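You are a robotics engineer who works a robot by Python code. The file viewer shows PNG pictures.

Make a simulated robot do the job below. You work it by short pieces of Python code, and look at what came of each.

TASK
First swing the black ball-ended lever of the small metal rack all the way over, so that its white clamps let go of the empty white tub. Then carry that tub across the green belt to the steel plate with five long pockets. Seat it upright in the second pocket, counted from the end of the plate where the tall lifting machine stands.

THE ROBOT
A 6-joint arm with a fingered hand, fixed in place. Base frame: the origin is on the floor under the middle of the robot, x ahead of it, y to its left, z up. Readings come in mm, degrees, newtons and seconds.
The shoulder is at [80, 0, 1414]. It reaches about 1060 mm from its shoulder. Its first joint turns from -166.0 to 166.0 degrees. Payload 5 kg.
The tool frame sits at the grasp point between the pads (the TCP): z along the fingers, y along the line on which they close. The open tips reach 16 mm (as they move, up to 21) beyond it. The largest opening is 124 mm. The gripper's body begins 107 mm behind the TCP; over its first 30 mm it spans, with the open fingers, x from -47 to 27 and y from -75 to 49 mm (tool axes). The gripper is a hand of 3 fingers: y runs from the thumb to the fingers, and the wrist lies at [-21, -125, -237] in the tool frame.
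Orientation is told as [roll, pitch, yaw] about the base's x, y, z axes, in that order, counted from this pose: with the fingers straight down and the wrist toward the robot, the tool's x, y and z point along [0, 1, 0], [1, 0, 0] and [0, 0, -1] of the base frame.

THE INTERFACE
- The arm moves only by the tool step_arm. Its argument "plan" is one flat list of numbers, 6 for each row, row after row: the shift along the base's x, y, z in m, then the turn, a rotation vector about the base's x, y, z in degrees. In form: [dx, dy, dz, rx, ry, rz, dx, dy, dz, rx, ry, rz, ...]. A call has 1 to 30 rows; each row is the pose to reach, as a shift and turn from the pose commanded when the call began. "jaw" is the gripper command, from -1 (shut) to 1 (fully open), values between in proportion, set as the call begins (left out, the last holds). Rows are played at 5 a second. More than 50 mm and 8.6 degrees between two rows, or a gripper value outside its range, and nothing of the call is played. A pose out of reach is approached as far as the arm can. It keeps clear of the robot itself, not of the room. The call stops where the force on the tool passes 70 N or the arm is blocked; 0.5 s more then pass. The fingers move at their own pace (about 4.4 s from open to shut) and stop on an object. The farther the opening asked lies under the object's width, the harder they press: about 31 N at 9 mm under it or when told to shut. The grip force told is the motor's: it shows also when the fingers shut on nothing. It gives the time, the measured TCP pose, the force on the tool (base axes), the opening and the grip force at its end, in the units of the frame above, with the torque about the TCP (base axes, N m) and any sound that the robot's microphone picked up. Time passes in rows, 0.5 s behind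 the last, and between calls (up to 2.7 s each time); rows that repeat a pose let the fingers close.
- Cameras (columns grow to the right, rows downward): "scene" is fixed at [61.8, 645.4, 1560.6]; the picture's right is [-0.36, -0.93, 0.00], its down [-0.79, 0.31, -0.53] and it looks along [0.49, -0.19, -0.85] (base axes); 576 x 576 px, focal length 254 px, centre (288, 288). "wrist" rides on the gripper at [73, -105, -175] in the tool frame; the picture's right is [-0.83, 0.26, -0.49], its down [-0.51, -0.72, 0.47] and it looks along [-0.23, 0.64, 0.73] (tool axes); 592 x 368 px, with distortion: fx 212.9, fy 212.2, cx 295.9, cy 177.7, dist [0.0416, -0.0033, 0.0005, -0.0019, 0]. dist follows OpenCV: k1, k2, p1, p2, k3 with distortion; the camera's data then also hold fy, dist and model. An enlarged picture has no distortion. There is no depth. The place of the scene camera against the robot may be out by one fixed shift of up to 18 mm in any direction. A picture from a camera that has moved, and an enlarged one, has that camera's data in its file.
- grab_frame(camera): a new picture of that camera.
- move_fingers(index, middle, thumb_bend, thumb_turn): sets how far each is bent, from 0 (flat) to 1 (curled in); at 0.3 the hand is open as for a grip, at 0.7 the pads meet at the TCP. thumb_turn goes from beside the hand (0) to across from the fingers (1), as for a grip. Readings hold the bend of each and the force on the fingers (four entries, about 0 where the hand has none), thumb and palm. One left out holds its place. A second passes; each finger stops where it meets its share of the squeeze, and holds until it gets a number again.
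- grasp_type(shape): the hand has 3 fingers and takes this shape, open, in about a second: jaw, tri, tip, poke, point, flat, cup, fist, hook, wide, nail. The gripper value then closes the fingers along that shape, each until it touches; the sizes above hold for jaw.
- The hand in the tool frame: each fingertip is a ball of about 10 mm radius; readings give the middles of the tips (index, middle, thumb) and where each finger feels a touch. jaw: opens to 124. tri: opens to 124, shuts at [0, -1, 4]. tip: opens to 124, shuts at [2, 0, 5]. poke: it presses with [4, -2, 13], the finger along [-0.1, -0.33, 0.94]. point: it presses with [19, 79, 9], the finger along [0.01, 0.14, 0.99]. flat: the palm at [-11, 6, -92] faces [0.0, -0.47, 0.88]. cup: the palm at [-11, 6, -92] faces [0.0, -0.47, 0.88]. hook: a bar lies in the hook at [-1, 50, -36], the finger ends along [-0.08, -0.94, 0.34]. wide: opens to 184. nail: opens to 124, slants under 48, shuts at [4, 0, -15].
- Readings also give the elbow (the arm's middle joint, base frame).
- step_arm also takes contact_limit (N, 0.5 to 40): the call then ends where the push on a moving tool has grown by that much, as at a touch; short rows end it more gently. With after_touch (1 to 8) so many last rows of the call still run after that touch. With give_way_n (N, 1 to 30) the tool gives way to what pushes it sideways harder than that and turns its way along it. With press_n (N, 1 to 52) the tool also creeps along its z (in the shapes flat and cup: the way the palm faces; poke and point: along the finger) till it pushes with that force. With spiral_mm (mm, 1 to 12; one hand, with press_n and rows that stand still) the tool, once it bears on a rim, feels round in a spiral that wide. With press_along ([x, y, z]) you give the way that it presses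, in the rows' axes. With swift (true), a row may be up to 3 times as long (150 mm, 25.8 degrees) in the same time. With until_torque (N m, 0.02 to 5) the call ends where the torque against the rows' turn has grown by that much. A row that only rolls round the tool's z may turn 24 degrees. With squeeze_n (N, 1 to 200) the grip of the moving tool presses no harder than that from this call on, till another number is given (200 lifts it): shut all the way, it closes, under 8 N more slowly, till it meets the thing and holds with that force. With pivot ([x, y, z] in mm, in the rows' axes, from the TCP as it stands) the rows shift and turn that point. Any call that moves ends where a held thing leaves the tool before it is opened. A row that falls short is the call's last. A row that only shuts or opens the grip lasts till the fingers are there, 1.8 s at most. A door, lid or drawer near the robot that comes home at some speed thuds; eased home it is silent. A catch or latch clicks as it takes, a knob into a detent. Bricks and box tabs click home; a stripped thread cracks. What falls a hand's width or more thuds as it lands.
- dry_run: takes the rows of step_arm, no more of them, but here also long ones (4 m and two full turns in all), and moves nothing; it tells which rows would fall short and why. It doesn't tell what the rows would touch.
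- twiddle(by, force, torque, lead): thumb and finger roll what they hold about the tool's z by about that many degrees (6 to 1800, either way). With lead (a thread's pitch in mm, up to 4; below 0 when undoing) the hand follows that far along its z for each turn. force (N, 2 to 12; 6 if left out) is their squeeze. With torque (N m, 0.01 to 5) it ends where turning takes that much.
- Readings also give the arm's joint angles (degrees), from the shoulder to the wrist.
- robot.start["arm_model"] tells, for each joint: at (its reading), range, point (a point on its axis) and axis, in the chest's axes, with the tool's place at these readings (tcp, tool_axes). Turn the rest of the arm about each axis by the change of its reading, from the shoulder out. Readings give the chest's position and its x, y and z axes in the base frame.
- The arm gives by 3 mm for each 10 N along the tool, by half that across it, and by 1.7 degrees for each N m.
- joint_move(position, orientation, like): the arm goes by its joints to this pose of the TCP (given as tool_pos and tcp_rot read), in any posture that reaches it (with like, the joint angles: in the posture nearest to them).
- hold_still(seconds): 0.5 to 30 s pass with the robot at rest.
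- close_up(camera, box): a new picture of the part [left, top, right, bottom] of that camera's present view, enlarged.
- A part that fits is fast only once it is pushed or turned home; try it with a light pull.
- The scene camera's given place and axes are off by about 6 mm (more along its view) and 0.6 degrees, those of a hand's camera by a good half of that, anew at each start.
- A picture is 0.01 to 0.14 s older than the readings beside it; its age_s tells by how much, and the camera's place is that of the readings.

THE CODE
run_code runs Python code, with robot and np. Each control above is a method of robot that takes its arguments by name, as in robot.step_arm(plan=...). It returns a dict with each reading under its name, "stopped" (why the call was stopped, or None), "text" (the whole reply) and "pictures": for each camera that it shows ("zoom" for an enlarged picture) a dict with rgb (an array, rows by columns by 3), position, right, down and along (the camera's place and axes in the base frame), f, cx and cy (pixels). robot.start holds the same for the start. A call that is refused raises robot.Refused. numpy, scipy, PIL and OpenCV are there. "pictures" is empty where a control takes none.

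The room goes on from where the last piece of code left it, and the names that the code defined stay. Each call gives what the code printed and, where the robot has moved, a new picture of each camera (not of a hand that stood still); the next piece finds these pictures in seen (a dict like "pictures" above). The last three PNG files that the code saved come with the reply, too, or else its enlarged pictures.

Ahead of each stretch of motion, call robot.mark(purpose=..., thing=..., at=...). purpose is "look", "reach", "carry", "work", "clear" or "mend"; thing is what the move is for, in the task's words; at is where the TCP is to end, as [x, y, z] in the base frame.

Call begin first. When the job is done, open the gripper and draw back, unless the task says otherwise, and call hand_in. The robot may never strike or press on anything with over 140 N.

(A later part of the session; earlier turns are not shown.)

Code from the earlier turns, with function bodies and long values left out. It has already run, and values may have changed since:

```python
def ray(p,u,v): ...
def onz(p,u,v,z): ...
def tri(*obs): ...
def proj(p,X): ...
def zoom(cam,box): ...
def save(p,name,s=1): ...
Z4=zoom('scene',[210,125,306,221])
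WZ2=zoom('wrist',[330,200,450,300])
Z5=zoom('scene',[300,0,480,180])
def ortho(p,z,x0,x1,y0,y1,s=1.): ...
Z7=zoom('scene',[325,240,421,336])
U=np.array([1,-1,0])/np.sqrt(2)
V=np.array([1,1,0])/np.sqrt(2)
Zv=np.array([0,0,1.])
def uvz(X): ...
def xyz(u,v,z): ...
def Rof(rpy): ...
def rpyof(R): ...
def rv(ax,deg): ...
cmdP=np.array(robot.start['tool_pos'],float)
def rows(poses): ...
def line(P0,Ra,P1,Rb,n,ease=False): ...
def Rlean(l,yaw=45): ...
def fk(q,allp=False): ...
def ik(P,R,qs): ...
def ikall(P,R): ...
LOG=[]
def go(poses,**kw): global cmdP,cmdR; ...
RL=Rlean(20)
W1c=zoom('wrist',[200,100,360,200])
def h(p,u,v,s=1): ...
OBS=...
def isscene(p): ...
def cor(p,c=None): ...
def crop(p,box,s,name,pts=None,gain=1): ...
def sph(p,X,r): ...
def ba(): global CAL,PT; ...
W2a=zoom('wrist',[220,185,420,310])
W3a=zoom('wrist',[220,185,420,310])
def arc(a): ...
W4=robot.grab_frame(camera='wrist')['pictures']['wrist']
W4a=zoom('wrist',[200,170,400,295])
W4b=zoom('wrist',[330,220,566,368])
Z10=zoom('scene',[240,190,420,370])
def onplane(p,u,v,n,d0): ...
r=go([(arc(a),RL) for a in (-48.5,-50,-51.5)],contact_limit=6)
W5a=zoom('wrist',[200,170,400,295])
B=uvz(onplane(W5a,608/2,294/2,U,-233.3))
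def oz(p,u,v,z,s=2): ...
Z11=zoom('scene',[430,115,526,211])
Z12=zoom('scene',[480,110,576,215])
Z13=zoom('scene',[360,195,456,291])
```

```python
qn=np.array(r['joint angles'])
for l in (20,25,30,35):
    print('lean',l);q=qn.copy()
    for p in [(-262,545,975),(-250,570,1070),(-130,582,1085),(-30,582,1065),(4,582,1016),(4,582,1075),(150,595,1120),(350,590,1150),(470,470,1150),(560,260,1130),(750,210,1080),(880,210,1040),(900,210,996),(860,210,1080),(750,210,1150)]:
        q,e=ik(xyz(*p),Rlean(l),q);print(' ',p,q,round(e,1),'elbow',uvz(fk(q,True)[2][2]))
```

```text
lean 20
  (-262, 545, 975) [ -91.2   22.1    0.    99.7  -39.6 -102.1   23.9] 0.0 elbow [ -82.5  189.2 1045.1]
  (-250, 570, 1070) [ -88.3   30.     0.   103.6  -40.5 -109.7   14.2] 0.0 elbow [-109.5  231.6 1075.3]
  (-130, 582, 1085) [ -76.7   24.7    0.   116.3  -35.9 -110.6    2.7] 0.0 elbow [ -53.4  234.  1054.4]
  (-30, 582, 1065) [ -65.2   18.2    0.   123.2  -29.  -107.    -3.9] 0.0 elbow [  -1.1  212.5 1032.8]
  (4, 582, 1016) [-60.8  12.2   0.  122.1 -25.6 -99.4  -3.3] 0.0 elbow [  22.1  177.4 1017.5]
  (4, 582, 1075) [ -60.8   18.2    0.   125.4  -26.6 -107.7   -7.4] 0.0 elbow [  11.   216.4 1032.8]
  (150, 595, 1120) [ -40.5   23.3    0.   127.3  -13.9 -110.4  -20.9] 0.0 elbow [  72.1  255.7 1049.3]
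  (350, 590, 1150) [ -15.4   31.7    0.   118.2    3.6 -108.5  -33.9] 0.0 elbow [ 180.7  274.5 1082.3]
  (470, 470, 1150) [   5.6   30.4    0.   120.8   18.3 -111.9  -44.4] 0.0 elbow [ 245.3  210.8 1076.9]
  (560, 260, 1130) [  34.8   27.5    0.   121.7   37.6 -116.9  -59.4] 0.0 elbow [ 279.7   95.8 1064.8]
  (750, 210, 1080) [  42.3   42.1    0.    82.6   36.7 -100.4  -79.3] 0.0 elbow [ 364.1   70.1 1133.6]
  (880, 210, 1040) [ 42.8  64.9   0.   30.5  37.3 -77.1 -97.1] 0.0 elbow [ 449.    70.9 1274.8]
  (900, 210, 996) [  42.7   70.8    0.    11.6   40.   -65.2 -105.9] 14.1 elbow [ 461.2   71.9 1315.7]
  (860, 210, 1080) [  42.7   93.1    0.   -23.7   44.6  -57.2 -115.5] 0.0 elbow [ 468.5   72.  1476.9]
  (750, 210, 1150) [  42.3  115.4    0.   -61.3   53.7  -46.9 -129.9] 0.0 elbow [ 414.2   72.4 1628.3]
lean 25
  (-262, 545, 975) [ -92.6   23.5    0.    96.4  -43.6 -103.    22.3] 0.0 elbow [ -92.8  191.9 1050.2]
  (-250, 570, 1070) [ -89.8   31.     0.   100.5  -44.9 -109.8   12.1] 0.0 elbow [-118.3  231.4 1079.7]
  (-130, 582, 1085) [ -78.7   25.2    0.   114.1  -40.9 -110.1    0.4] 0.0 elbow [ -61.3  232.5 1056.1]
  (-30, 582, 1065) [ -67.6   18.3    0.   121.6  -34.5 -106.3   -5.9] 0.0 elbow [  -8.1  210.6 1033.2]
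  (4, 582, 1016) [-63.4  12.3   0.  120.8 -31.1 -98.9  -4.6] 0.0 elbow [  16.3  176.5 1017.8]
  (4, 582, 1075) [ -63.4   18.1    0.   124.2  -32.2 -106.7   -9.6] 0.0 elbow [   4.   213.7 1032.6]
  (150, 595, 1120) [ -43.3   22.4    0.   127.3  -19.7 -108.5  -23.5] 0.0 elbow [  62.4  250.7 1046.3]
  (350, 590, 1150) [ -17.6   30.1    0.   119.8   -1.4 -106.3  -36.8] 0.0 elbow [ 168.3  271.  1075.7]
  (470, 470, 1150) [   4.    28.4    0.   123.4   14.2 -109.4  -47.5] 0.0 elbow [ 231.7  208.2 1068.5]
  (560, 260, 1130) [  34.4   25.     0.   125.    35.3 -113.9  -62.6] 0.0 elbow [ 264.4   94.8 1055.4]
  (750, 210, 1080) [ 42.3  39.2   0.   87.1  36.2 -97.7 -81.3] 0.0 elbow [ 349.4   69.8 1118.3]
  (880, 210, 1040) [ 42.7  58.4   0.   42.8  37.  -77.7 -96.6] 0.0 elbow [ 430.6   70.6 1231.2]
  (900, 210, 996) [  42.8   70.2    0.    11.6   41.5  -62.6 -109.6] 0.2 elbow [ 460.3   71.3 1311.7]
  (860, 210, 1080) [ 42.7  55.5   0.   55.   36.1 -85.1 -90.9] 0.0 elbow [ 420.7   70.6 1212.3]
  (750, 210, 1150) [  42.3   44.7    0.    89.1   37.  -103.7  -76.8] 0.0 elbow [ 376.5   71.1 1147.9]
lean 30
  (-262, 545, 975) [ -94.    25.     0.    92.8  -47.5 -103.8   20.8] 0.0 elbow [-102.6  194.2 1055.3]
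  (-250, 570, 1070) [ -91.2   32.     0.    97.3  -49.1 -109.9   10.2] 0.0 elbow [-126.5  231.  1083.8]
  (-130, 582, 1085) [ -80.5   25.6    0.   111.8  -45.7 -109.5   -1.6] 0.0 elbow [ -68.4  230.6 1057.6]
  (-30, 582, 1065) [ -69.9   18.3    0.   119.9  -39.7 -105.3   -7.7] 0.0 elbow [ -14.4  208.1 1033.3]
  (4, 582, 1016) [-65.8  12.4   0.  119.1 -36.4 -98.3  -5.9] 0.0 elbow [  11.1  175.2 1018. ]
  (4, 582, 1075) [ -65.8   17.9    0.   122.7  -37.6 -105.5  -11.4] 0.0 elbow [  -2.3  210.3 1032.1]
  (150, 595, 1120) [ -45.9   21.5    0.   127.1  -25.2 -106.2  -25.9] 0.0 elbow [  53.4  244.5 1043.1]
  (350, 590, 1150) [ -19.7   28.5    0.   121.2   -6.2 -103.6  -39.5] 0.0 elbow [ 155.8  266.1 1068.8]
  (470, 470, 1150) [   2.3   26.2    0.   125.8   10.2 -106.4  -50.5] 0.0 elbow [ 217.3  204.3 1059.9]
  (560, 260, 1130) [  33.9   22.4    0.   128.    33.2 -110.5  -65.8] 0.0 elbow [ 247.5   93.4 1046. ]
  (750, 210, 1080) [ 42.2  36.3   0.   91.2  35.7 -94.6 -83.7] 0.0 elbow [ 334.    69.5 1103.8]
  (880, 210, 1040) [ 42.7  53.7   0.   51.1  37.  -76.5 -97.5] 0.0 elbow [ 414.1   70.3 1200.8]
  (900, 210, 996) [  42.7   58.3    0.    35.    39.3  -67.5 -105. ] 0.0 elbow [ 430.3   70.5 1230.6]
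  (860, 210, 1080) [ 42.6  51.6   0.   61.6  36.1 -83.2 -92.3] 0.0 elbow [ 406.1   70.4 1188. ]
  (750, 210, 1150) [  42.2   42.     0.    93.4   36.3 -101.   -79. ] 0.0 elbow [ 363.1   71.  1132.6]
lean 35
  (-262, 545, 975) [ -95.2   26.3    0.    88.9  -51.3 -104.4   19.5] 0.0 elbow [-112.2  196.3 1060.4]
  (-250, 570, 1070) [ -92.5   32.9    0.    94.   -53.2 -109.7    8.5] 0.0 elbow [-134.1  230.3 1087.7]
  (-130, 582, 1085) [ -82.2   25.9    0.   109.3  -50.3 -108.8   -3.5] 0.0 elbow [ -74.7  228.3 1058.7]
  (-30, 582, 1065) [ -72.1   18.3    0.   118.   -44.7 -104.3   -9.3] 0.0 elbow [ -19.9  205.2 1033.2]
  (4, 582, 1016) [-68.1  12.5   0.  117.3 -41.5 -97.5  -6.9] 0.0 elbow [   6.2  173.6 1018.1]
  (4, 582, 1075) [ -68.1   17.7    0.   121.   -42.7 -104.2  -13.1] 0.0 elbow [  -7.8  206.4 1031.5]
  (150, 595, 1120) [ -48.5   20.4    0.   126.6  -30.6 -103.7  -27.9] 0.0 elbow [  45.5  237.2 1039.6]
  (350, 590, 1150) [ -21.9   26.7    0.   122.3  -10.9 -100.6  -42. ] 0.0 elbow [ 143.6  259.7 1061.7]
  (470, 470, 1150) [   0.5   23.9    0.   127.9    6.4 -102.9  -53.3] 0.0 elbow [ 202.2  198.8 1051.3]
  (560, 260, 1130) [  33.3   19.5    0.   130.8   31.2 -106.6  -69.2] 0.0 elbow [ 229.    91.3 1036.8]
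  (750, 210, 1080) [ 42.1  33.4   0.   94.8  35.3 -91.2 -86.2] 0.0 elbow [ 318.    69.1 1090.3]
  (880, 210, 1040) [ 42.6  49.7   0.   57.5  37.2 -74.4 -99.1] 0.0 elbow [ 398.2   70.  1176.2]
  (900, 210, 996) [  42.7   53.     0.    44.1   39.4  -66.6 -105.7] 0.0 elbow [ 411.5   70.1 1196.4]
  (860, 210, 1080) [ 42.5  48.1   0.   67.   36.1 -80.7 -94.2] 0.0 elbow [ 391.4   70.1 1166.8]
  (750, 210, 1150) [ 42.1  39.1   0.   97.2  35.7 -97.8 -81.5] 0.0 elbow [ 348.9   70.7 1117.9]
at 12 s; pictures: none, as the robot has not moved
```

```python
from scipy.interpolate import CubicSpline,PchipInterpolator
print('machine',[oz(Z5,u,v,900) for u,v in [(240,1020),(410,1042),(455,1030)]],[[oz(Z5,u,v,z) for u,v in [(440,826),(535,845),(626,647)]] for z in (980,1000)], 'funnel',oz(Z5,765,745,900))
BOX={'guard':([-40,458,880],[175,470,1125]),'rail':([235,-800,880],[305,470,995]),'mach':([680,480,880],[1150,780,2200]),'tub3':([720,-500,900],[1076,83,1024]),'belt':([240,-800,700],[690,1050,922])}
def dbox(P,b):
    lo,hi=np.array(b[0]),np.array(b[1]);return np.linalg.norm(np.maximum(np.maximum(lo-P,P-hi),0),axis=-1)
M_=np.array([U,V,Zv])
def body(q):
    P,R,pts=fk(q,True);sh,el,f0,wr=pts[1],pts[2],pts[3],pts[4];d=(wr-f0)/np.linalg.norm(wr-f0)
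    S=[(el,62,'elbow')]+[(sh+(el-sh)*t,65,'upper') for t in np.linspace(.4,.9,5)]+[(wr-d*t,45,'fore') for t in np.linspace(0,330,12)]+[(wr,60,'wrist')]
    S+=[(P+R@np.array(c),rr,n) for c,rr,n in [((73,-105,-175),30,'cam'),((-21,-80,-177),45,'flange'),((-10,-40,-125),38,'hand')]]
    return S
def check(path,R,tuboff=None,show=3):
    q=qn.copy()
    q=ikall(path[0],R if not isinstance(R,list) else R[0]);q=[x for x in q if x[5]<0 and -66<x[1]<124][0]
    for i,P in enumerate(path):
        q,e=ik(P,R if not isinstance(R,list) else R[i],q);S=body(q);out={}
        for k in ('guard','rail'):
            m=min((float(dbox(M_@c,BOX[k]))-rr,n) for c,rr,n in S);out[k]=(round(m[0]),m[1])
        if tuboff is not None:
            c=M_@P+tuboff
            T=np.array([c+[a*(176-20*k),b_*(82-18*k),-122*k] for a in np.linspace(-1,1,25) for b_ in np.linspace(-1,1,9) for k in (0,.5,1)])
            out['tub']={k:round(float(dbox(T,b).min())) for k,b in BOX.items()}
        if i%show==0 or i==len(path)-1: print(i,M_@P,'q2,q5',q[[1,5]],round(e),out)
def spline(pts,n,ease=0.15):
    pts=np.array(pts,float);s=np.r_[0,np.cumsum(np.linalg.norm(np.diff(pts,axis=0),axis=1))];f=PchipInterpolator(s,pts)
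    t=(np.arange(n)+.5)/n;w=np.minimum(1,np.minimum(t,1-t)/ease+.15) if ease else np.ones(n)
    ss=np.linspace(0,s[-1],600);L=np.r_[0,np.cumsum(np.linalg.norm(np.diff(f(ss),axis=0),axis=1))]
    return [xyz(*p) for p in f(np.interp(np.cumsum(w)/w.sum()*L[-1],L,ss))]
for l in (30,35):
    print(l)
    check([xyz(4,582,1016)]+spline([(4,582,1016),(6,586,1070),(70,610,1140),(250,640,1185),(440,560,1215),(570,370,1200),(720,240,1140),(850,210,1075)],30),Rlean(l),np.array([-4,0,26]),2)
```

```text
machine [array([677.8, 742.6, 900. ]), array([699.4, 628.9, 900. ]), array([725.4, 604.4, 900. ])] [[array([817.1, 660. , 980. ]), array([818.2, 595.7, 980. ]), array([1134.5,  597.1,  980. ])], [array([ 774.4,  654.5, 1000. ]), array([ 775.5,  592.4, 1000. ]), array([1080.7,  593.8, 1000. ])]] funnel [1218.9  472.7  900. ]
30
0 [   4.  582. 1016.] q2,q5 [ 12.4 -98.3] 0 {'guard': (24, 'flange'), 'rail': (163, 'elbow'), 'tub': {'guard': 30, 'rail': 79, 'mach': 504, 'tub3': 686, 'belt': 84}}
2 [   4.7  583.6 1047.9] q2,q5 [  15.4 -102.1] 0 {'guard': (45, 'hand'), 'rail': (171, 'elbow'), 'tub': {'guard': 32, 'rail': 81, 'mach': 503, 'tub3': 688, 'belt': 88}}
4 [  28.4  596.5 1109.7] q2,q5 [  22.2 -108. ] 0 {'guard': (54, 'fore'), 'rail': (179, 'elbow'), 'tub': {'guard': 46, 'rail': 85, 'mach': 480, 'tub3': 685, 'belt': 109}}
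6 [  99.1  617.3 1151.9] q2,q5 [  27.7 -110. ] 0 {'guard': (42, 'fore'), 'rail': (158, 'elbow'), 'tub': {'guard': 74, 'rail': 103, 'mach': 409, 'tub3': 656, 'belt': 134}}
8 [ 180.7  633.9 1172.2] q2,q5 [  31.2 -109.1] 0 {'guard': (32, 'fore'), 'rail': (124, 'elbow'), 'tub': {'guard': 92, 'rail': 129, 'mach': 327, 'tub3': 619, 'belt': 154}}
10 [ 264.6  639.3 1187.9] q2,q5 [  34.5 -107.8] 0 {'guard': (30, 'fore'), 'rail': (92, 'elbow'), 'tub': {'guard': 100, 'rail': 143, 'mach': 243, 'tub3': 580, 'belt': 170}}
12 [ 345.3  616.2 1203.6] q2,q5 [  36.7 -108.4] 0 {'guard': (46, 'fore'), 'rail': (67, 'elbow'), 'tub': {'guard': 83, 'rail': 139, 'mach': 163, 'tub3': 526, 'belt': 186}}
14 [ 419.3  574.6 1214.1] q2,q5 [  37.9 -109.5] 0 {'guard': (93, 'fore'), 'rail': (56, 'elbow'), 'tub': {'guard': 94, 'rail': 130, 'mach': 89, 'tub3': 462, 'belt': 196}}
16 [ 480.1  515.3 1213.5] q2,q5 [  37.2 -110.6] 0 {'guard': (152, 'elbow'), 'rail': (51, 'elbow'), 'tub': {'guard': 145, 'rail': 123, 'mach': 28, 'tub3': 390, 'belt': 196}}
18 [ 522.9  441.2 1208.2] q2,q5 [  35.4 -112.5] 0 {'guard': (203, 'elbow'), 'rail': (42, 'elbow'), 'tub': {'guard': 184, 'rail': 131, 'mach': 0, 'tub3': 310, 'belt': 190}}
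20 [ 569.8  370.2 1200. ] q2,q5 [  34.7 -112.5] 0 {'guard': (253, 'upper'), 'rail': (39, 'elbow'), 'tub': {'guard': 229, 'rail': 151, 'mach': 28, 'tub3': 237, 'belt': 182}}
22 [ 626.4  308.4 1182.5] q2,q5 [  35.1 -109.6] 0 {'guard': (293, 'upper'), 'rail': (42, 'elbow'), 'tub': {'guard': 292, 'rail': 186, 'mach': 90, 'tub3': 173, 'belt': 164}}
24 [ 688.2  256.2 1154.5] q2,q5 [  36.6 -104.5] 0 {'guard': (322, 'upper'), 'rail': (52, 'elbow'), 'tub': {'guard': 358, 'rail': 232, 'mach': 142, 'tub3': 115, 'belt': 137}}
26 [ 760.7  226.  1121. ] q2,q5 [ 40.8 -96.7] 0 {'guard': (342, 'upper'), 'rail': (80, 'elbow'), 'tub': {'guard': 433, 'rail': 297, 'mach': 172, 'tub3': 79, 'belt': 103}}
28 [ 821.9  212.3 1089.9] q2,q5 [ 46.3 -88.6] 0 {'guard': (356, 'upper'), 'rail': (118, 'elbow'), 'tub': {'guard': 495, 'rail': 352, 'mach': 186, 'tub3': 64, 'belt': 72}}
30 [ 850.  210. 1075.] q2,q5 [ 49.7 -84.1] 0 {'guard': (363, 'upper'), 'rail': (142, 'elbow'), 'tub': {'guard': 522, 'rail': 378, 'mach': 188, 'tub3': 56, 'belt': 57}}
35
0 [   4.  582. 1016.] q2,q5 [ 12.5 -97.5] 0 {'guard': (25, 'flange'), 'rail': (167, 'upper'), 'tub': {'guard': 30, 'rail': 79, 'mach': 504, 'tub3': 686, 'belt': 84}}
2 [   4.7  583.6 1047.9] q2,q5 [  15.3 -101. ] 0 {'guard': (44, 'hand'), 'rail': (175, 'upper'), 'tub': {'guard': 32, 'rail': 81, 'mach': 503, 'tub3': 688, 'belt': 88}}
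4 [  28.4  596.5 1109.7] q2,q5 [  21.8 -106.2] 0 {'guard': (55, 'fore'), 'rail': (185, 'elbow'), 'tub': {'guard': 46, 'rail': 85, 'mach': 480, 'tub3': 685, 'belt': 109}}
6 [  99.1  617.3 1151.9] q2,q5 [  26.8 -107.6] 0 {'guard': (43, 'fore'), 'rail': (165, 'elbow'), 'tub': {'guard': 74, 'rail': 103, 'mach': 409, 'tub3': 656, 'belt': 134}}
8 [ 180.7  633.9 1172.2] q2,q5 [  30.  -106.4] 0 {'guard': (33, 'fore'), 'rail': (131, 'elbow'), 'tub': {'guard': 92, 'rail': 129, 'mach': 327, 'tub3': 619, 'belt': 154}}
10 [ 264.6  639.3 1187.9] q2,q5 [  33. -105.] 0 {'guard': (30, 'fore'), 'rail': (97, 'elbow'), 'tub': {'guard': 100, 'rail': 143, 'mach': 243, 'tub3': 580, 'belt': 170}}
12 [ 345.3  616.2 1203.6] q2,q5 [  35.  -105.5] 0 {'guard': (44, 'fore'), 'rail': (68, 'elbow'), 'tub': {'guard': 83, 'rail': 139, 'mach': 163, 'tub3': 526, 'belt': 186}}
14 [ 419.3  574.6 1214.1] q2,q5 [  35.9 -106.6] 0 {'guard': (85, 'fore'), 'rail': (50, 'elbow'), 'tub': {'guard': 94, 'rail': 130, 'mach': 89, 'tub3': 462, 'belt': 196}}
16 [ 480.1  515.3 1213.5] q2,q5 [  35.1 -107.7] 0 {'guard': (144, 'fore'), 'rail': (41, 'elbow'), 'tub': {'guard': 145, 'rail': 123, 'mach': 28, 'tub3': 390, 'belt': 196}}
18 [ 522.9  441.2 1208.2] q2,q5 [  33.1 -109.5] 0 {'guard': (200, 'elbow'), 'rail': (32, 'elbow'), 'tub': {'guard': 184, 'rail': 131, 'mach': 0, 'tub3': 310, 'belt': 190}}
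20 [ 569.8  370.2 1200. ] q2,q5 [  32.3 -109.4] 0 {'guard': (250, 'elbow'), 'rail': (28, 'elbow'), 'tub': {'guard': 229, 'rail': 151, 'mach': 28, 'tub3': 237, 'belt': 182}}
22 [ 626.4  308.4 1182.5] q2,q5 [  32.5 -106.3] 0 {'guard': (290, 'upper'), 'rail': (29, 'elbow'), 'tub': {'guard': 292, 'rail': 186, 'mach': 90, 'tub3': 173, 'belt': 164}}
24 [ 688.2  256.2 1154.5] q2,q5 [  33.9 -101.2] 0 {'guard': (319, 'upper'), 'rail': (36, 'elbow'), 'tub': {'guard': 358, 'rail': 232, 'mach': 142, 'tub3': 115, 'belt': 137}}
26 [ 760.7  226.  1121. ] q2,q5 [ 38.  -93.5] 0 {'guard': (337, 'upper'), 'rail': (61, 'elbow'), 'tub': {'guard': 433, 'rail': 297, 'mach': 172, 'tub3': 79, 'belt': 103}}
28 [ 821.9  212.3 1089.9] q2,q5 [ 43.1 -85.7] 0 {'guard': (351, 'upper'), 'rail': (95, 'elbow'), 'tub': {'guard': 495, 'rail': 352, 'mach': 186, 'tub3': 64, 'belt': 72}}
30 [ 850.  210. 1075.] q2,q5 [ 46.2 -81.5] 0 {'guard': (357, 'upper'), 'rail': (117, 'elbow'), 'tub': {'guard': 522, 'rail': 378, 'mach': 188, 'tub3': 56, 'belt': 57}}
at 12 s; pictures: none, as the robot has not moved
```

```python
BOX['mach']=([670,570,880],[1150,800,2200])
RT=Rlean(30)
robot.mark(purpose='clear',thing='black ball-ended lever',at=[float(x) for x in cmdP])
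r=robot.grasp_type(shape='wide');print(r['text'])
path=spline([uvz(cmdP),(-258,548,975),(-240,570,1052),(-160,582,1080),(-70,582,1072)],14)
poses=[(P,Rlean(20+10*(i+1)/len(path))) for i,P in enumerate(path)]
d=robot.dry_run(plan=rows(poses))['text'];print(d)
if 'every row' in d and r['gripper_width']>60:
    robot.mark(purpose='reach',thing='empty white tub',at=[float(x) for x in xyz(4,582,1016)])
    r=go(poses)
    W6=robot.grab_frame(camera='wrist')['pictures']['wrist'];save(W6,'a.png',2)
    W6a=zoom('wrist',[190,220,426,368]);save(W6a,'b.png',2)
    Z14=zoom('scene',[230,195,420,385]);save(Z14,'c.png',2)
```

```text
clock: 12.8
tool_pos: [213.1, 547.1, 900.4]
tcp_rot: [-20.0, 0.1, 44.7]
contact_force: [-0.7, 0.2, -0.4]
torque: [-0.01, -0.01, 0.02]
gripper_width: 175.3
grasp_force: 0.0
shape: wide
bend: [0.16, 0.19, 0.0, 1.0]
finger forces: [0.0, 0.0, 0.1, 0.0, 0.0, 0.1]
fingertips: [[9.2, 99.1, -17.0], [-15.1, 95.7, -13.3], [-0.9, -101.3, -15.9]]
joint angles: [-89.8, 15.5, 0.0, 97.6, -38.3, -94.7, 28.7]
elbow: [81.2, 148.2, 1023.5]
chest position: [-0.6, -0.6, 1414.5]
chest axes: [[1.0, -0.0002, 0.0], [0.0002, 1.0, -0.0001], [0.0, 0.0001, 1.0]]
every row is in reach
fingertips at the last pose, as now bent (base frame): [[420.0, 545.0, 1085.0], [436.0, 529.0, 1095.0], [282.0, 395.0, 1089.0]]
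clock: 16.2
tool_pos: [362.1, 459.5, 1072.2]
tcp_rot: [-29.9, -0.3, 45.1]
contact_force: [-0.3, 0.0, -0.3]
torque: [-0.03, -0.01, 0.02]
gripper_width: 183.7
grasp_force: 0.0
shape: wide
bend: [0.15, 0.16, 0.0, 1.0]
finger forces: [0.0, 0.0, 0.1, 0.0, 0.0, 0.0]
fingertips: [[9.2, 101.0, -19.3], [-14.9, 100.5, -18.6], [0.5, -102.7, -18.8]]
joint angles: [-74.5, 20.8, 0.0, 117.6, -42.3, -107.1, -5.4]
elbow: [130.7, 181.0, 1040.1]
joints allow a turn about the tool's z of: [50.0, -30.0]
chest position: [-0.6, -0.6, 1414.5]
chest axes: [[1.0, -0.0002, 0.0], [0.0002, 1.0, -0.0001], [0.0, 0.0001, 1.0]]
uvz [ -68.9  581.  1072.2] cmd [ -70.  582. 1072.] F [-0.2 -0.2 -0.3]
at 16 s; pictures: scene, wrist, a.png, b.png, c.png
```

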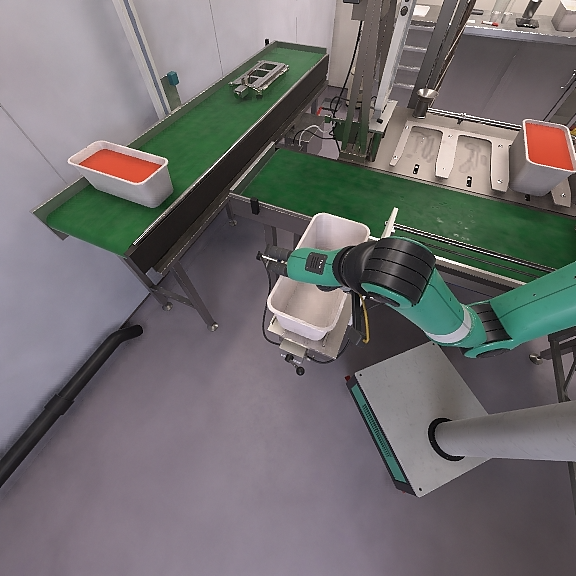

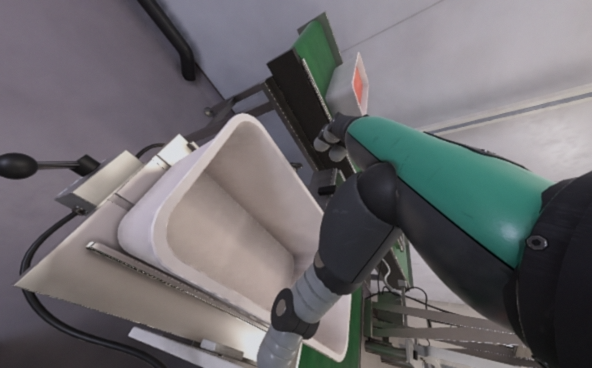

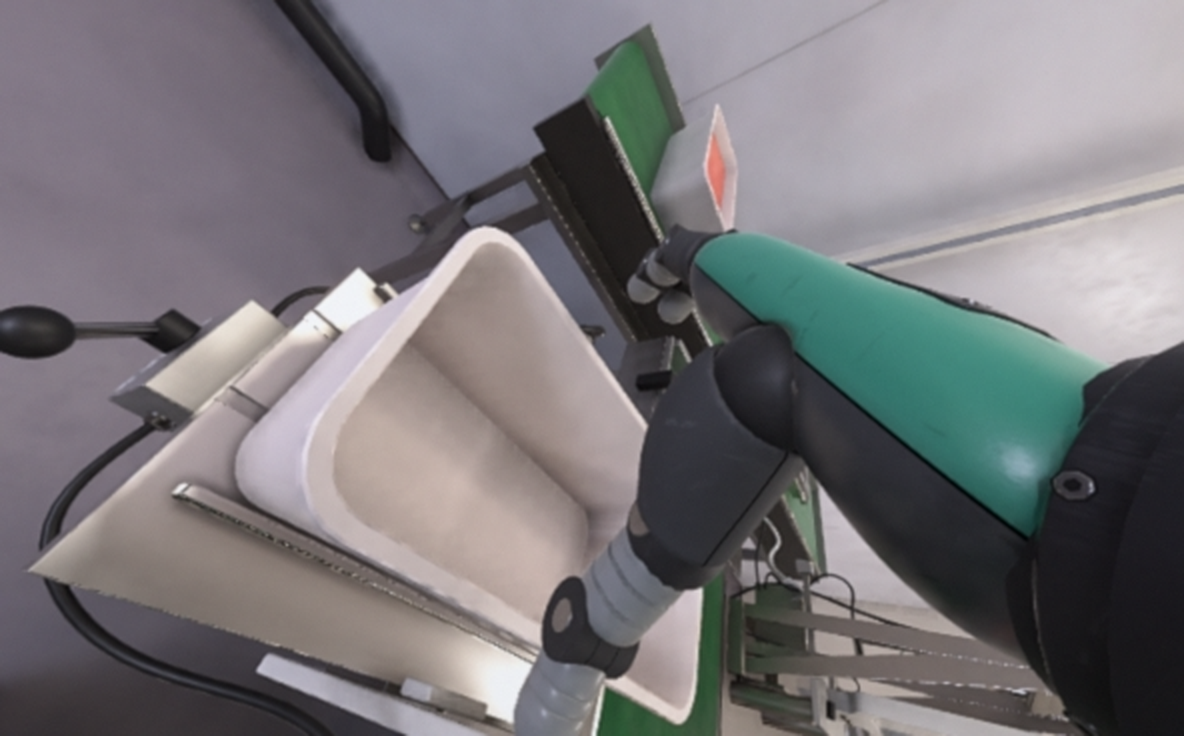

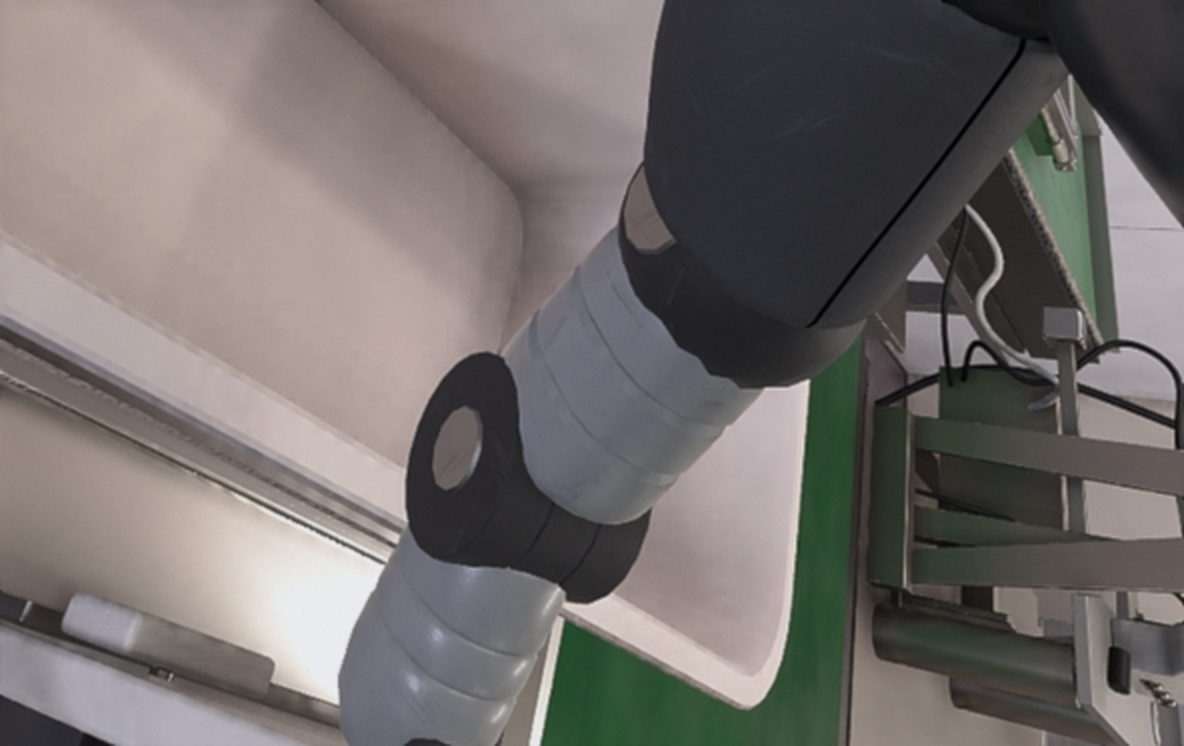

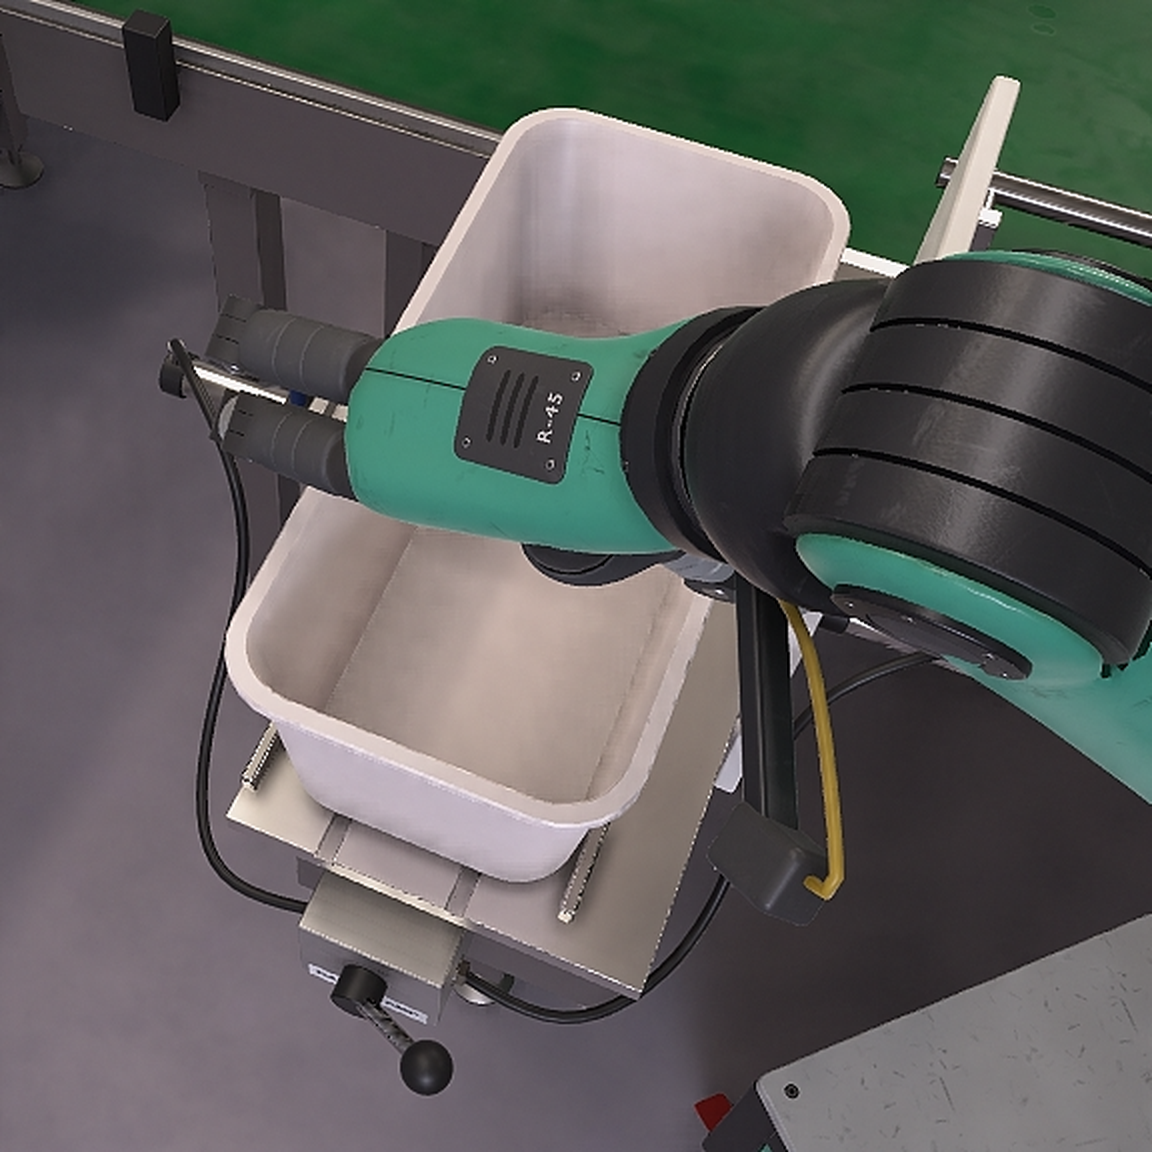

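```python
OBS['rackc'].append(h(W6,29,571,2));OBS['boxL'].append(h(W6,251,300,2))
OBS['rackL']=[h(Z10,175,891),h(W6,358,268,2)]
OBS['guardLow']=[h(Z7,277,1017),h(W6,267,654,2)]
OBS['cvB'].append(h(W6,534,128,2))
OBS['machBase']=[h(Z5,422,1006,1.5),h(W6a,906,587,1.5)]
OBS['machBaseL']=[h(Z5,254,969,1.5),h(W6a,908,408,1.5)]
ba()
print('ball now',uvz(onplane(Z14,426/2,1067/2,U,-233.5)))
for z in (1038,1042,1046):
    print(z,'W6',[oz(W6,u,v,z) for u,v in [(540,272),(635,407),(420,300),(340,400)]],[oz(W6a,u,v,z) for u,v in [(10,309),(390,524),(600,631),(720,691),(806,450),(792,600)]])
    print('  S',[oz(Z10,u,v,z) for u,v in [(455,195),(195,665),(250,802),(480,893),(632,823),(826,300),(570,150),(770,210)]])
print('guard edge',[uvz(onplane(W6a,u/2,v/2,U,-35)) for u,v in [(10,623),(330,728),(10,700),(120,742)]])
def rr(cu,cv_,z,L=351,W=164,r=30,yaw=0,n=10):
    P=[]
    for su,sv,a0 in [(1,1,0),(-1,1,90),(-1,-1,180),(1,-1,270)]:
        for a in np.radians(np.linspace(a0,a0+90,n)): P.append([su*(L/2-r)+r*np.cos(a),sv*(W/2-r)+r*np.sin(a)])
    P=np.array(P+[P[0]]);P=np.concatenate([np.linspace(a,b_,max(2,int(np.linalg.norm(a-b_)/6)),endpoint=False) for a,b_ in zip(P[:-1],P[1:])])
    c,s=np.cos(np.radians(yaw)),np.sin(np.radians(yaw));P=P@np.array([[c,s],[-s,c]])
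    return np.array([xyz(cu+a,cv_+b_,z) for a,b_ in P])
crop(W6,(100,90,400,368),4,'a.png',proj(cor(W6),rr(0,582.3,1042)))
```

```text
[6.76, -8.95, 19.06, 0.37, -0.38, -0.17, -2.65, 0.19, -3.77, 0.11, 0.25, 0.31] (array([-0. ,  0.1,  0. ]), array([ 0. , -0.4]))
ball [-233.6  627.6  901.3] [0.5, 0.4, 0.3, 0.1]
boxL [-192.4  618.9  876.1] [0.1, 0.2, 0.2]
boxR [-192.4  550.3  876.2] [0.5, 0.6, 0.8]
labTL [-194.4  614.6  832.6] [0.3, 0.3, 0.1]
labBR [-194.1  554.   818.4] [0.7, 0.4, 0.3]
hub [-211.7  583.8  857.3] [0.2, 0.5, 0.3]
rackc [-173.6  472.1  917.7] [1.0, 1.5, 1.8, 1.9]
footA [  20.8 1232.9    4.1] [0.6, 1.0, 0.2]
footB [  20.6 1599.5    3.2] [0.7, 0.8, 0.4]
cvT [-117.8 1201.7  896.1] [0.7, 1.1, 0.7]
cvB [-117.5 1201.5  789.2] [0.5, 0.7, 0.7, 1.3]
cvC [ -77.  1174.9  762. ] [0.8, 1.7, 0.9]
beltN [ 282.  1049.2  923.7] [0.4, 0.3]
beltF [ 658.6 1051.6  924. ] [0.4, 0.3]
rfoot1 [101.9 584.3   3.9] [0.2, 0.2]
bfoot [305.8 899.8   4.4] [0.3, 0.2, 0.1, 0.8]
scr1 [ 14.  310.7 305.1] [0.6, 0.5]
scr2 [310.8  14.  305. ] [0.6, 0.9]
rackL [-172.2  662.8  915.7] [0.7, 0.5]
guardLow [-28.4 465.9 830.4] [0.1, 0.1]
machBase [683.9 626.9 935.8] [0.8, 0.4]
machBaseL [685.2 740.5 933.7] [0.1, 0.1]
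ball now [-233.5  541.7  902.2]
1038 W6 [array([-126.9,  665.4, 1038. ]), array([   8.6,  667.1, 1038. ]), array([-170.9,  587. , 1038. ]), array([-170.3,  534.6, 1038. ])] [array([-124.7,  500.1, 1038. ]), array([ -28.5,  499.1, 1038. ]), array([  61. ,  500.2, 1038. ]), array([ 135.8,  501.3, 1038. ]), array([ 187.3,  576.3, 1038. ]), array([ 185.5,  532.7, 1038. ])]
  S [array([ 133.8,  666.2, 1038. ]), array([-132. ,  664.7, 1038. ]), array([-174.1,  622.8, 1038. ]), array([-173.5,  537.7, 1038. ]), array([-128.1,  499.1, 1038. ]), array([ 138.2,  499.4, 1038. ]), array([ 181.9,  628.9, 1038. ]), array([ 181.1,  535.5, 1038. ])]
1042 W6 [array([-129.5,  660.2, 1042. ]), array([   2.3,  661.9, 1042. ]), array([-172.3,  583.9, 1042. ]), array([-171.7,  532.9, 1042. ])] [array([-127.4,  499.4, 1042. ]), array([ -33.7,  498.4, 1042. ]), array([  53.3,  499.4, 1042. ]), array([ 126.1,  500.5, 1042. ]), array([ 176.3,  573.5, 1042. ]), array([ 174.5,  531. , 1042. ])]
  S [array([ 129.7,  664.9, 1042. ]), array([-134.1,  663.4, 1042. ]), array([-175.8,  621.9, 1042. ]), array([-175.2,  537.4, 1042. ]), array([-130.1,  499.1, 1042. ]), array([ 134.1,  499.4, 1042. ]), array([ 177.4,  627.9, 1042. ]), array([ 176.6,  535.2, 1042. ])]
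1046 W6 [array([-132.1,  655. , 1046. ]), array([  -3.9,  656.6, 1046. ]), array([-173.7,  580.8, 1046. ]), array([-173.1,  531.2, 1046. ])] [array([-130. ,  498.7, 1046. ]), array([ -39. ,  497.7, 1046. ]), array([  45.6,  498.7, 1046. ]), array([ 116.4,  499.7, 1046. ]), array([ 165.2,  570.7, 1046. ]), array([ 163.4,  529.4, 1046. ])]
  S [array([ 125.6,  663.6, 1046. ]), array([-136.1,  662.2, 1046. ]), array([-177.6,  620.9, 1046. ]), array([-176.9,  537.2, 1046. ]), array([-132.2,  499.1, 1046. ]), array([ 129.9,  499.4, 1046. ]), array([ 172.9,  626.9, 1046. ]), array([ 172.1,  535. , 1046. ])]
guard edge [array([-35. , 467.3, 957.1]), array([ -35. ,  469.3, 1042.9]), array([-35. , 457. , 966.9]), array([-35. , 457.8, 998.8])]
at 16 s; pictures: a.png
```

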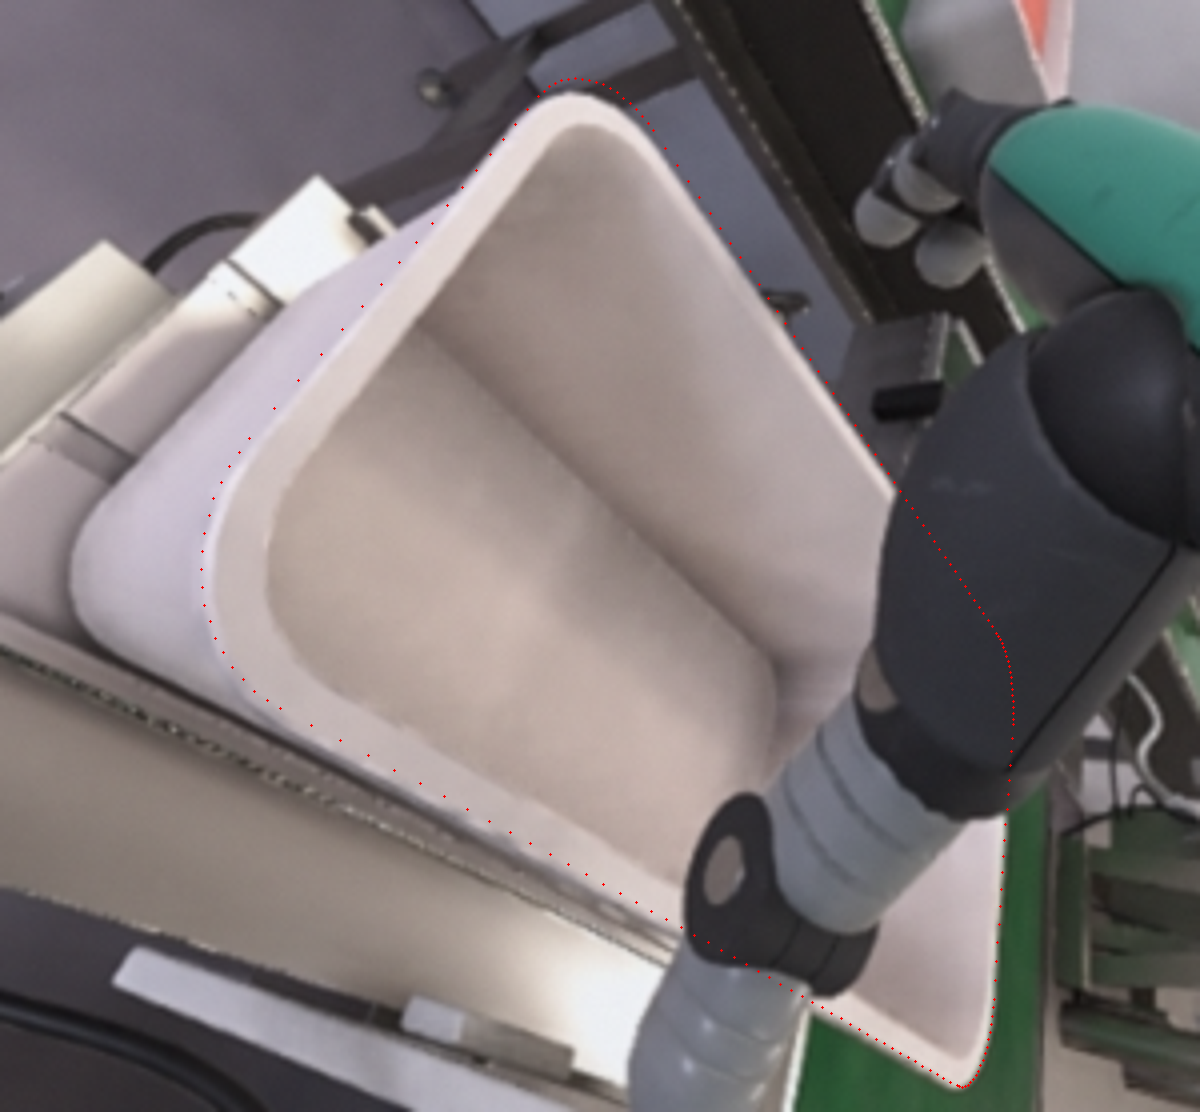

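```python
def intool(p,rd,u,v,x):
    R=Rof(rd['tcp_rot']);P=np.array(rd['tool_pos']);X=onplane(p,u/2,v/2,R[:,0],R[:,0]@P+x);return R.T@(X-P)
print('wide',[intool(W6a,r,u,v,x) for u,v,x in [(650,205,13),(455,447,12),(430,700,0)]],intool(W6,r,755,385,0))
print('49',[intool(W2a,LOG[1],u,v,x) for u,v,x in [(520,395,13),(388,440,11)]],LOG[1]['fingertips'])
Rm=Rof(r['tcp_rot']);print('tips px',proj(cor(W6a),[r['tool_pos']+Rm@np.array(t) for t in r['fingertips']])*2,proj(cor(W6),[r['tool_pos']+Rm@np.array(t) for t in r['fingertips']])*2)
W6b=zoom('wrist',[290,100,390,163]);save(W6b,'a.png',2)
```

```text
wide [array([ 13. , -58.4, -71.2]), array([ 12. , -81.7, -35.2]), array([  -0. , -105.2,  -21.4])] [  -0.   -17.4 -101.3]
49 [array([ 13. , -51.4, -55.1]), array([ 11. , -47.8, -17.3])] [[7.4, 34.2, 5.0], [-14.6, 34.9, 5.1], [0.3, -35.3, 2.9]]
tips px [[ 661.6 -376.8]
 [ 737.1 -321.5]
 [ 424.2  671.2]] [[643.3 287.5]
 [673.1 309.2]
 [548.2 708. ]]
at 16 s; pictures: a.png
```

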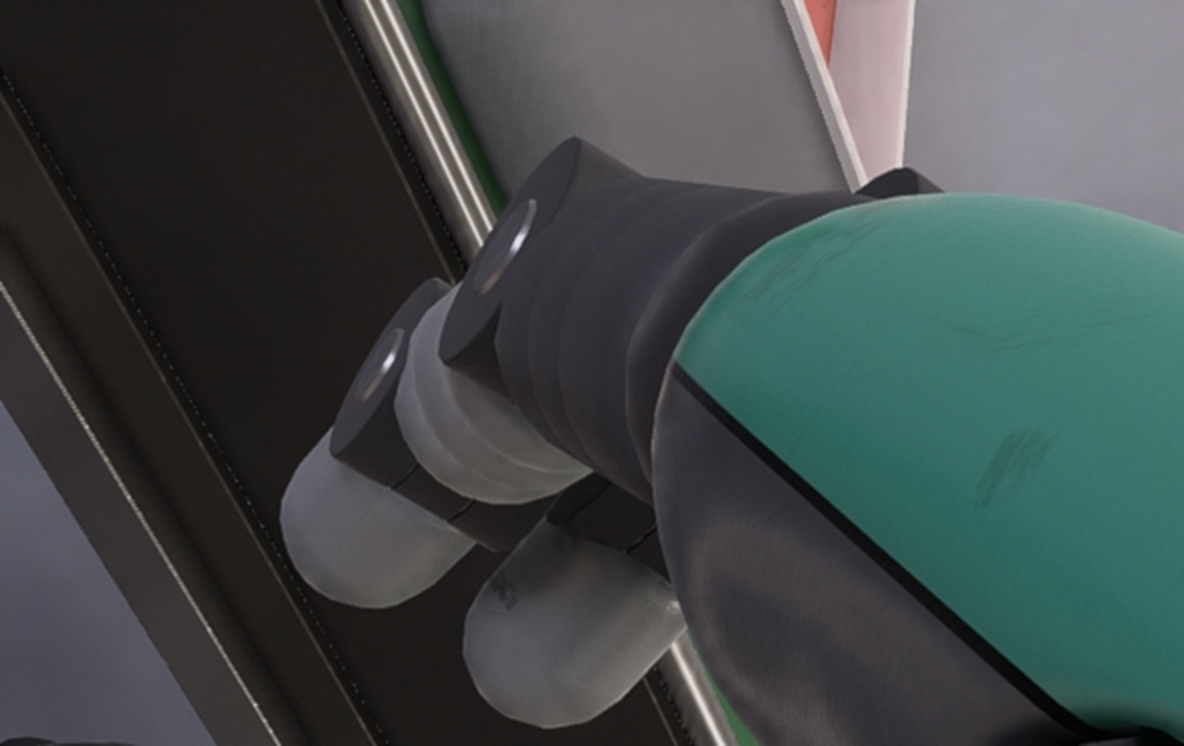

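```python
def T2(*o):
    X,e=tri(*[(cor(p),u/2,v/2) for p,u,v in o]);return uvz(X),e
print('clamp near top',T2((W6a,140,612),(Z10,744,682)),'near bottom',T2((W6a,72,595),(Z10,737,707)),'far top',T2((W6a,272,660),(Z10,778,594)))
for z in (940,950,960,970,980):
    print(z,'bracket',[oz(Z10,u,v,z) for u,v in [(266,489),(300,428),(250,485)]],'blue',oz(Z10,250,437,z),'clampL',oz(Z10,312,431,z),'cyl',oz(Z10,190,445,z),'elb',oz(Z10,120,395,z))
print('inner rim',[oz(Z10,u,v,1040) for u,v in [(470,205),(212,668),(612,820),(806,300),(260,780),(690,202)]])
print('inner bottom',[oz(Z10,u,v,923) for u,v in [(470,398),(300,745),(560,850),(712,470),(620,382)]])
print('side rails',[oz(Z10,u,v,926) for u,v in [(203,853),(528,990)]])
rw=LOG[-1]
print('finger wide',[intool(W6b,rw,u,v,x) for u,v,x in [(503,245,20),(382,362,19)]])
print('thumb .65',[intool(W3a,LOG[2],u,v,x) for u,v,x in [(522,342,13),(413,338,11)]])
print('finger .65',[intool(W4a,LOG[3],u,v,x) for u,v,x in [(562,105,19)]],intool(W4,LOG[3],622,325,20))
print('finger .54',[intool(W1c,LOG[0],u,v,x) for u,v,x in [(845,402,19),(735,563,18)]])
print('outer wall at -v, u=-130',[uvz(onplane(W4b,u/2,v/2,U,150)) for u,v in [(600,675),(760,718),(850,742)]])
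```

```text
clamp near top (array([ -9.7, 476. , 964.8]), [0.2, 0.2]) near bottom (array([ -4.2, 474.6, 936. ]), [0.3, 0.3]) far top (array([ 39.7, 475.4, 963.1]), [0.5, 0.5])
940 bracket [array([ 17.6, 707.9, 940. ]), array([ 57.3, 708.3, 940. ]), array([ 16.7, 715.8, 940. ])] blue [ 42.7 727.9 940. ] clampL [ 58.  702.3 940. ] cyl [ 26.8 752.  940. ] elb [ 40.8 796.8 940. ]
950 bracket [array([ 10.9, 704.5, 950. ]), array([ 49.9, 704.9, 950. ]), array([ 10. , 712.2, 950. ])] blue [ 35.5 724.2 950. ] clampL [ 50.6 699.  950. ] cyl [ 19.9 747.9 950. ] elb [ 33.6 791.9 950. ]
960 bracket [array([  4.1, 701.2, 960. ]), array([ 42.5, 701.5, 960. ]), array([  3.3, 708.7, 960. ])] blue [ 28.4 720.5 960. ] clampL [ 43.2 695.7 960. ] cyl [ 13.  743.7 960. ] elb [ 26.5 787.1 960. ]
970 bracket [array([ -2.6, 697.8, 970. ]), array([ 35.1, 698.1, 970. ]), array([ -3.5, 705.2, 970. ])] blue [ 21.2 716.7 970. ] clampL [ 35.7 692.4 970. ] cyl [  6.  739.6 970. ] elb [ 19.4 782.2 970. ]
980 bracket [array([ -9.4, 694.4, 980. ]), array([ 27.7, 694.7, 980. ]), array([-10.2, 701.7, 980. ])] blue [ 14. 713. 980.] clampL [ 28.3 689.1 980. ] cyl [ -0.9 735.5 980. ] elb [ 12.2 777.3 980. ]
inner rim [array([ 128.6,  657.2, 1040. ]), array([-131.7,  657.9, 1040. ]), array([-130.8,  505.7, 1040. ]), array([ 132.7,  507.1, 1040. ]), array([-165.9,  622.7, 1040. ]), array([ 169.5,  569. , 1040. ])]
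inner bottom [array([121.6, 644.5, 923. ]), array([-91., 642., 923.]), array([-92.3, 522.3, 923. ]), array([126.6, 521.4, 923. ]), array([161.7, 579.4, 923. ])]
side rails [array([-155.2,  657.4,  926. ]), array([-156.1,  513.8,  926. ])]
finger wide [array([ 20. ,  97.9, -55.1]), array([ 19. , 105.1, -32.4])]
thumb .65 [array([ 13. , -43.4, -52.5]), array([ 11. , -31.3, -15.2])]
finger .65 [array([19. , 31.5, -4.6])] [ 20.   49.7 -30.2]
finger .54 [array([ 19. ,  62.4, -30.4]), array([18. , 48.2, -4.3])]
outer wall at -v, u=-130 [array([150. , 520. , 928.9]), array([150. , 516.4, 971.2]), array([150. , 514.6, 992.4])]
at 16 s; pictures: none, as the robot has not moved
```

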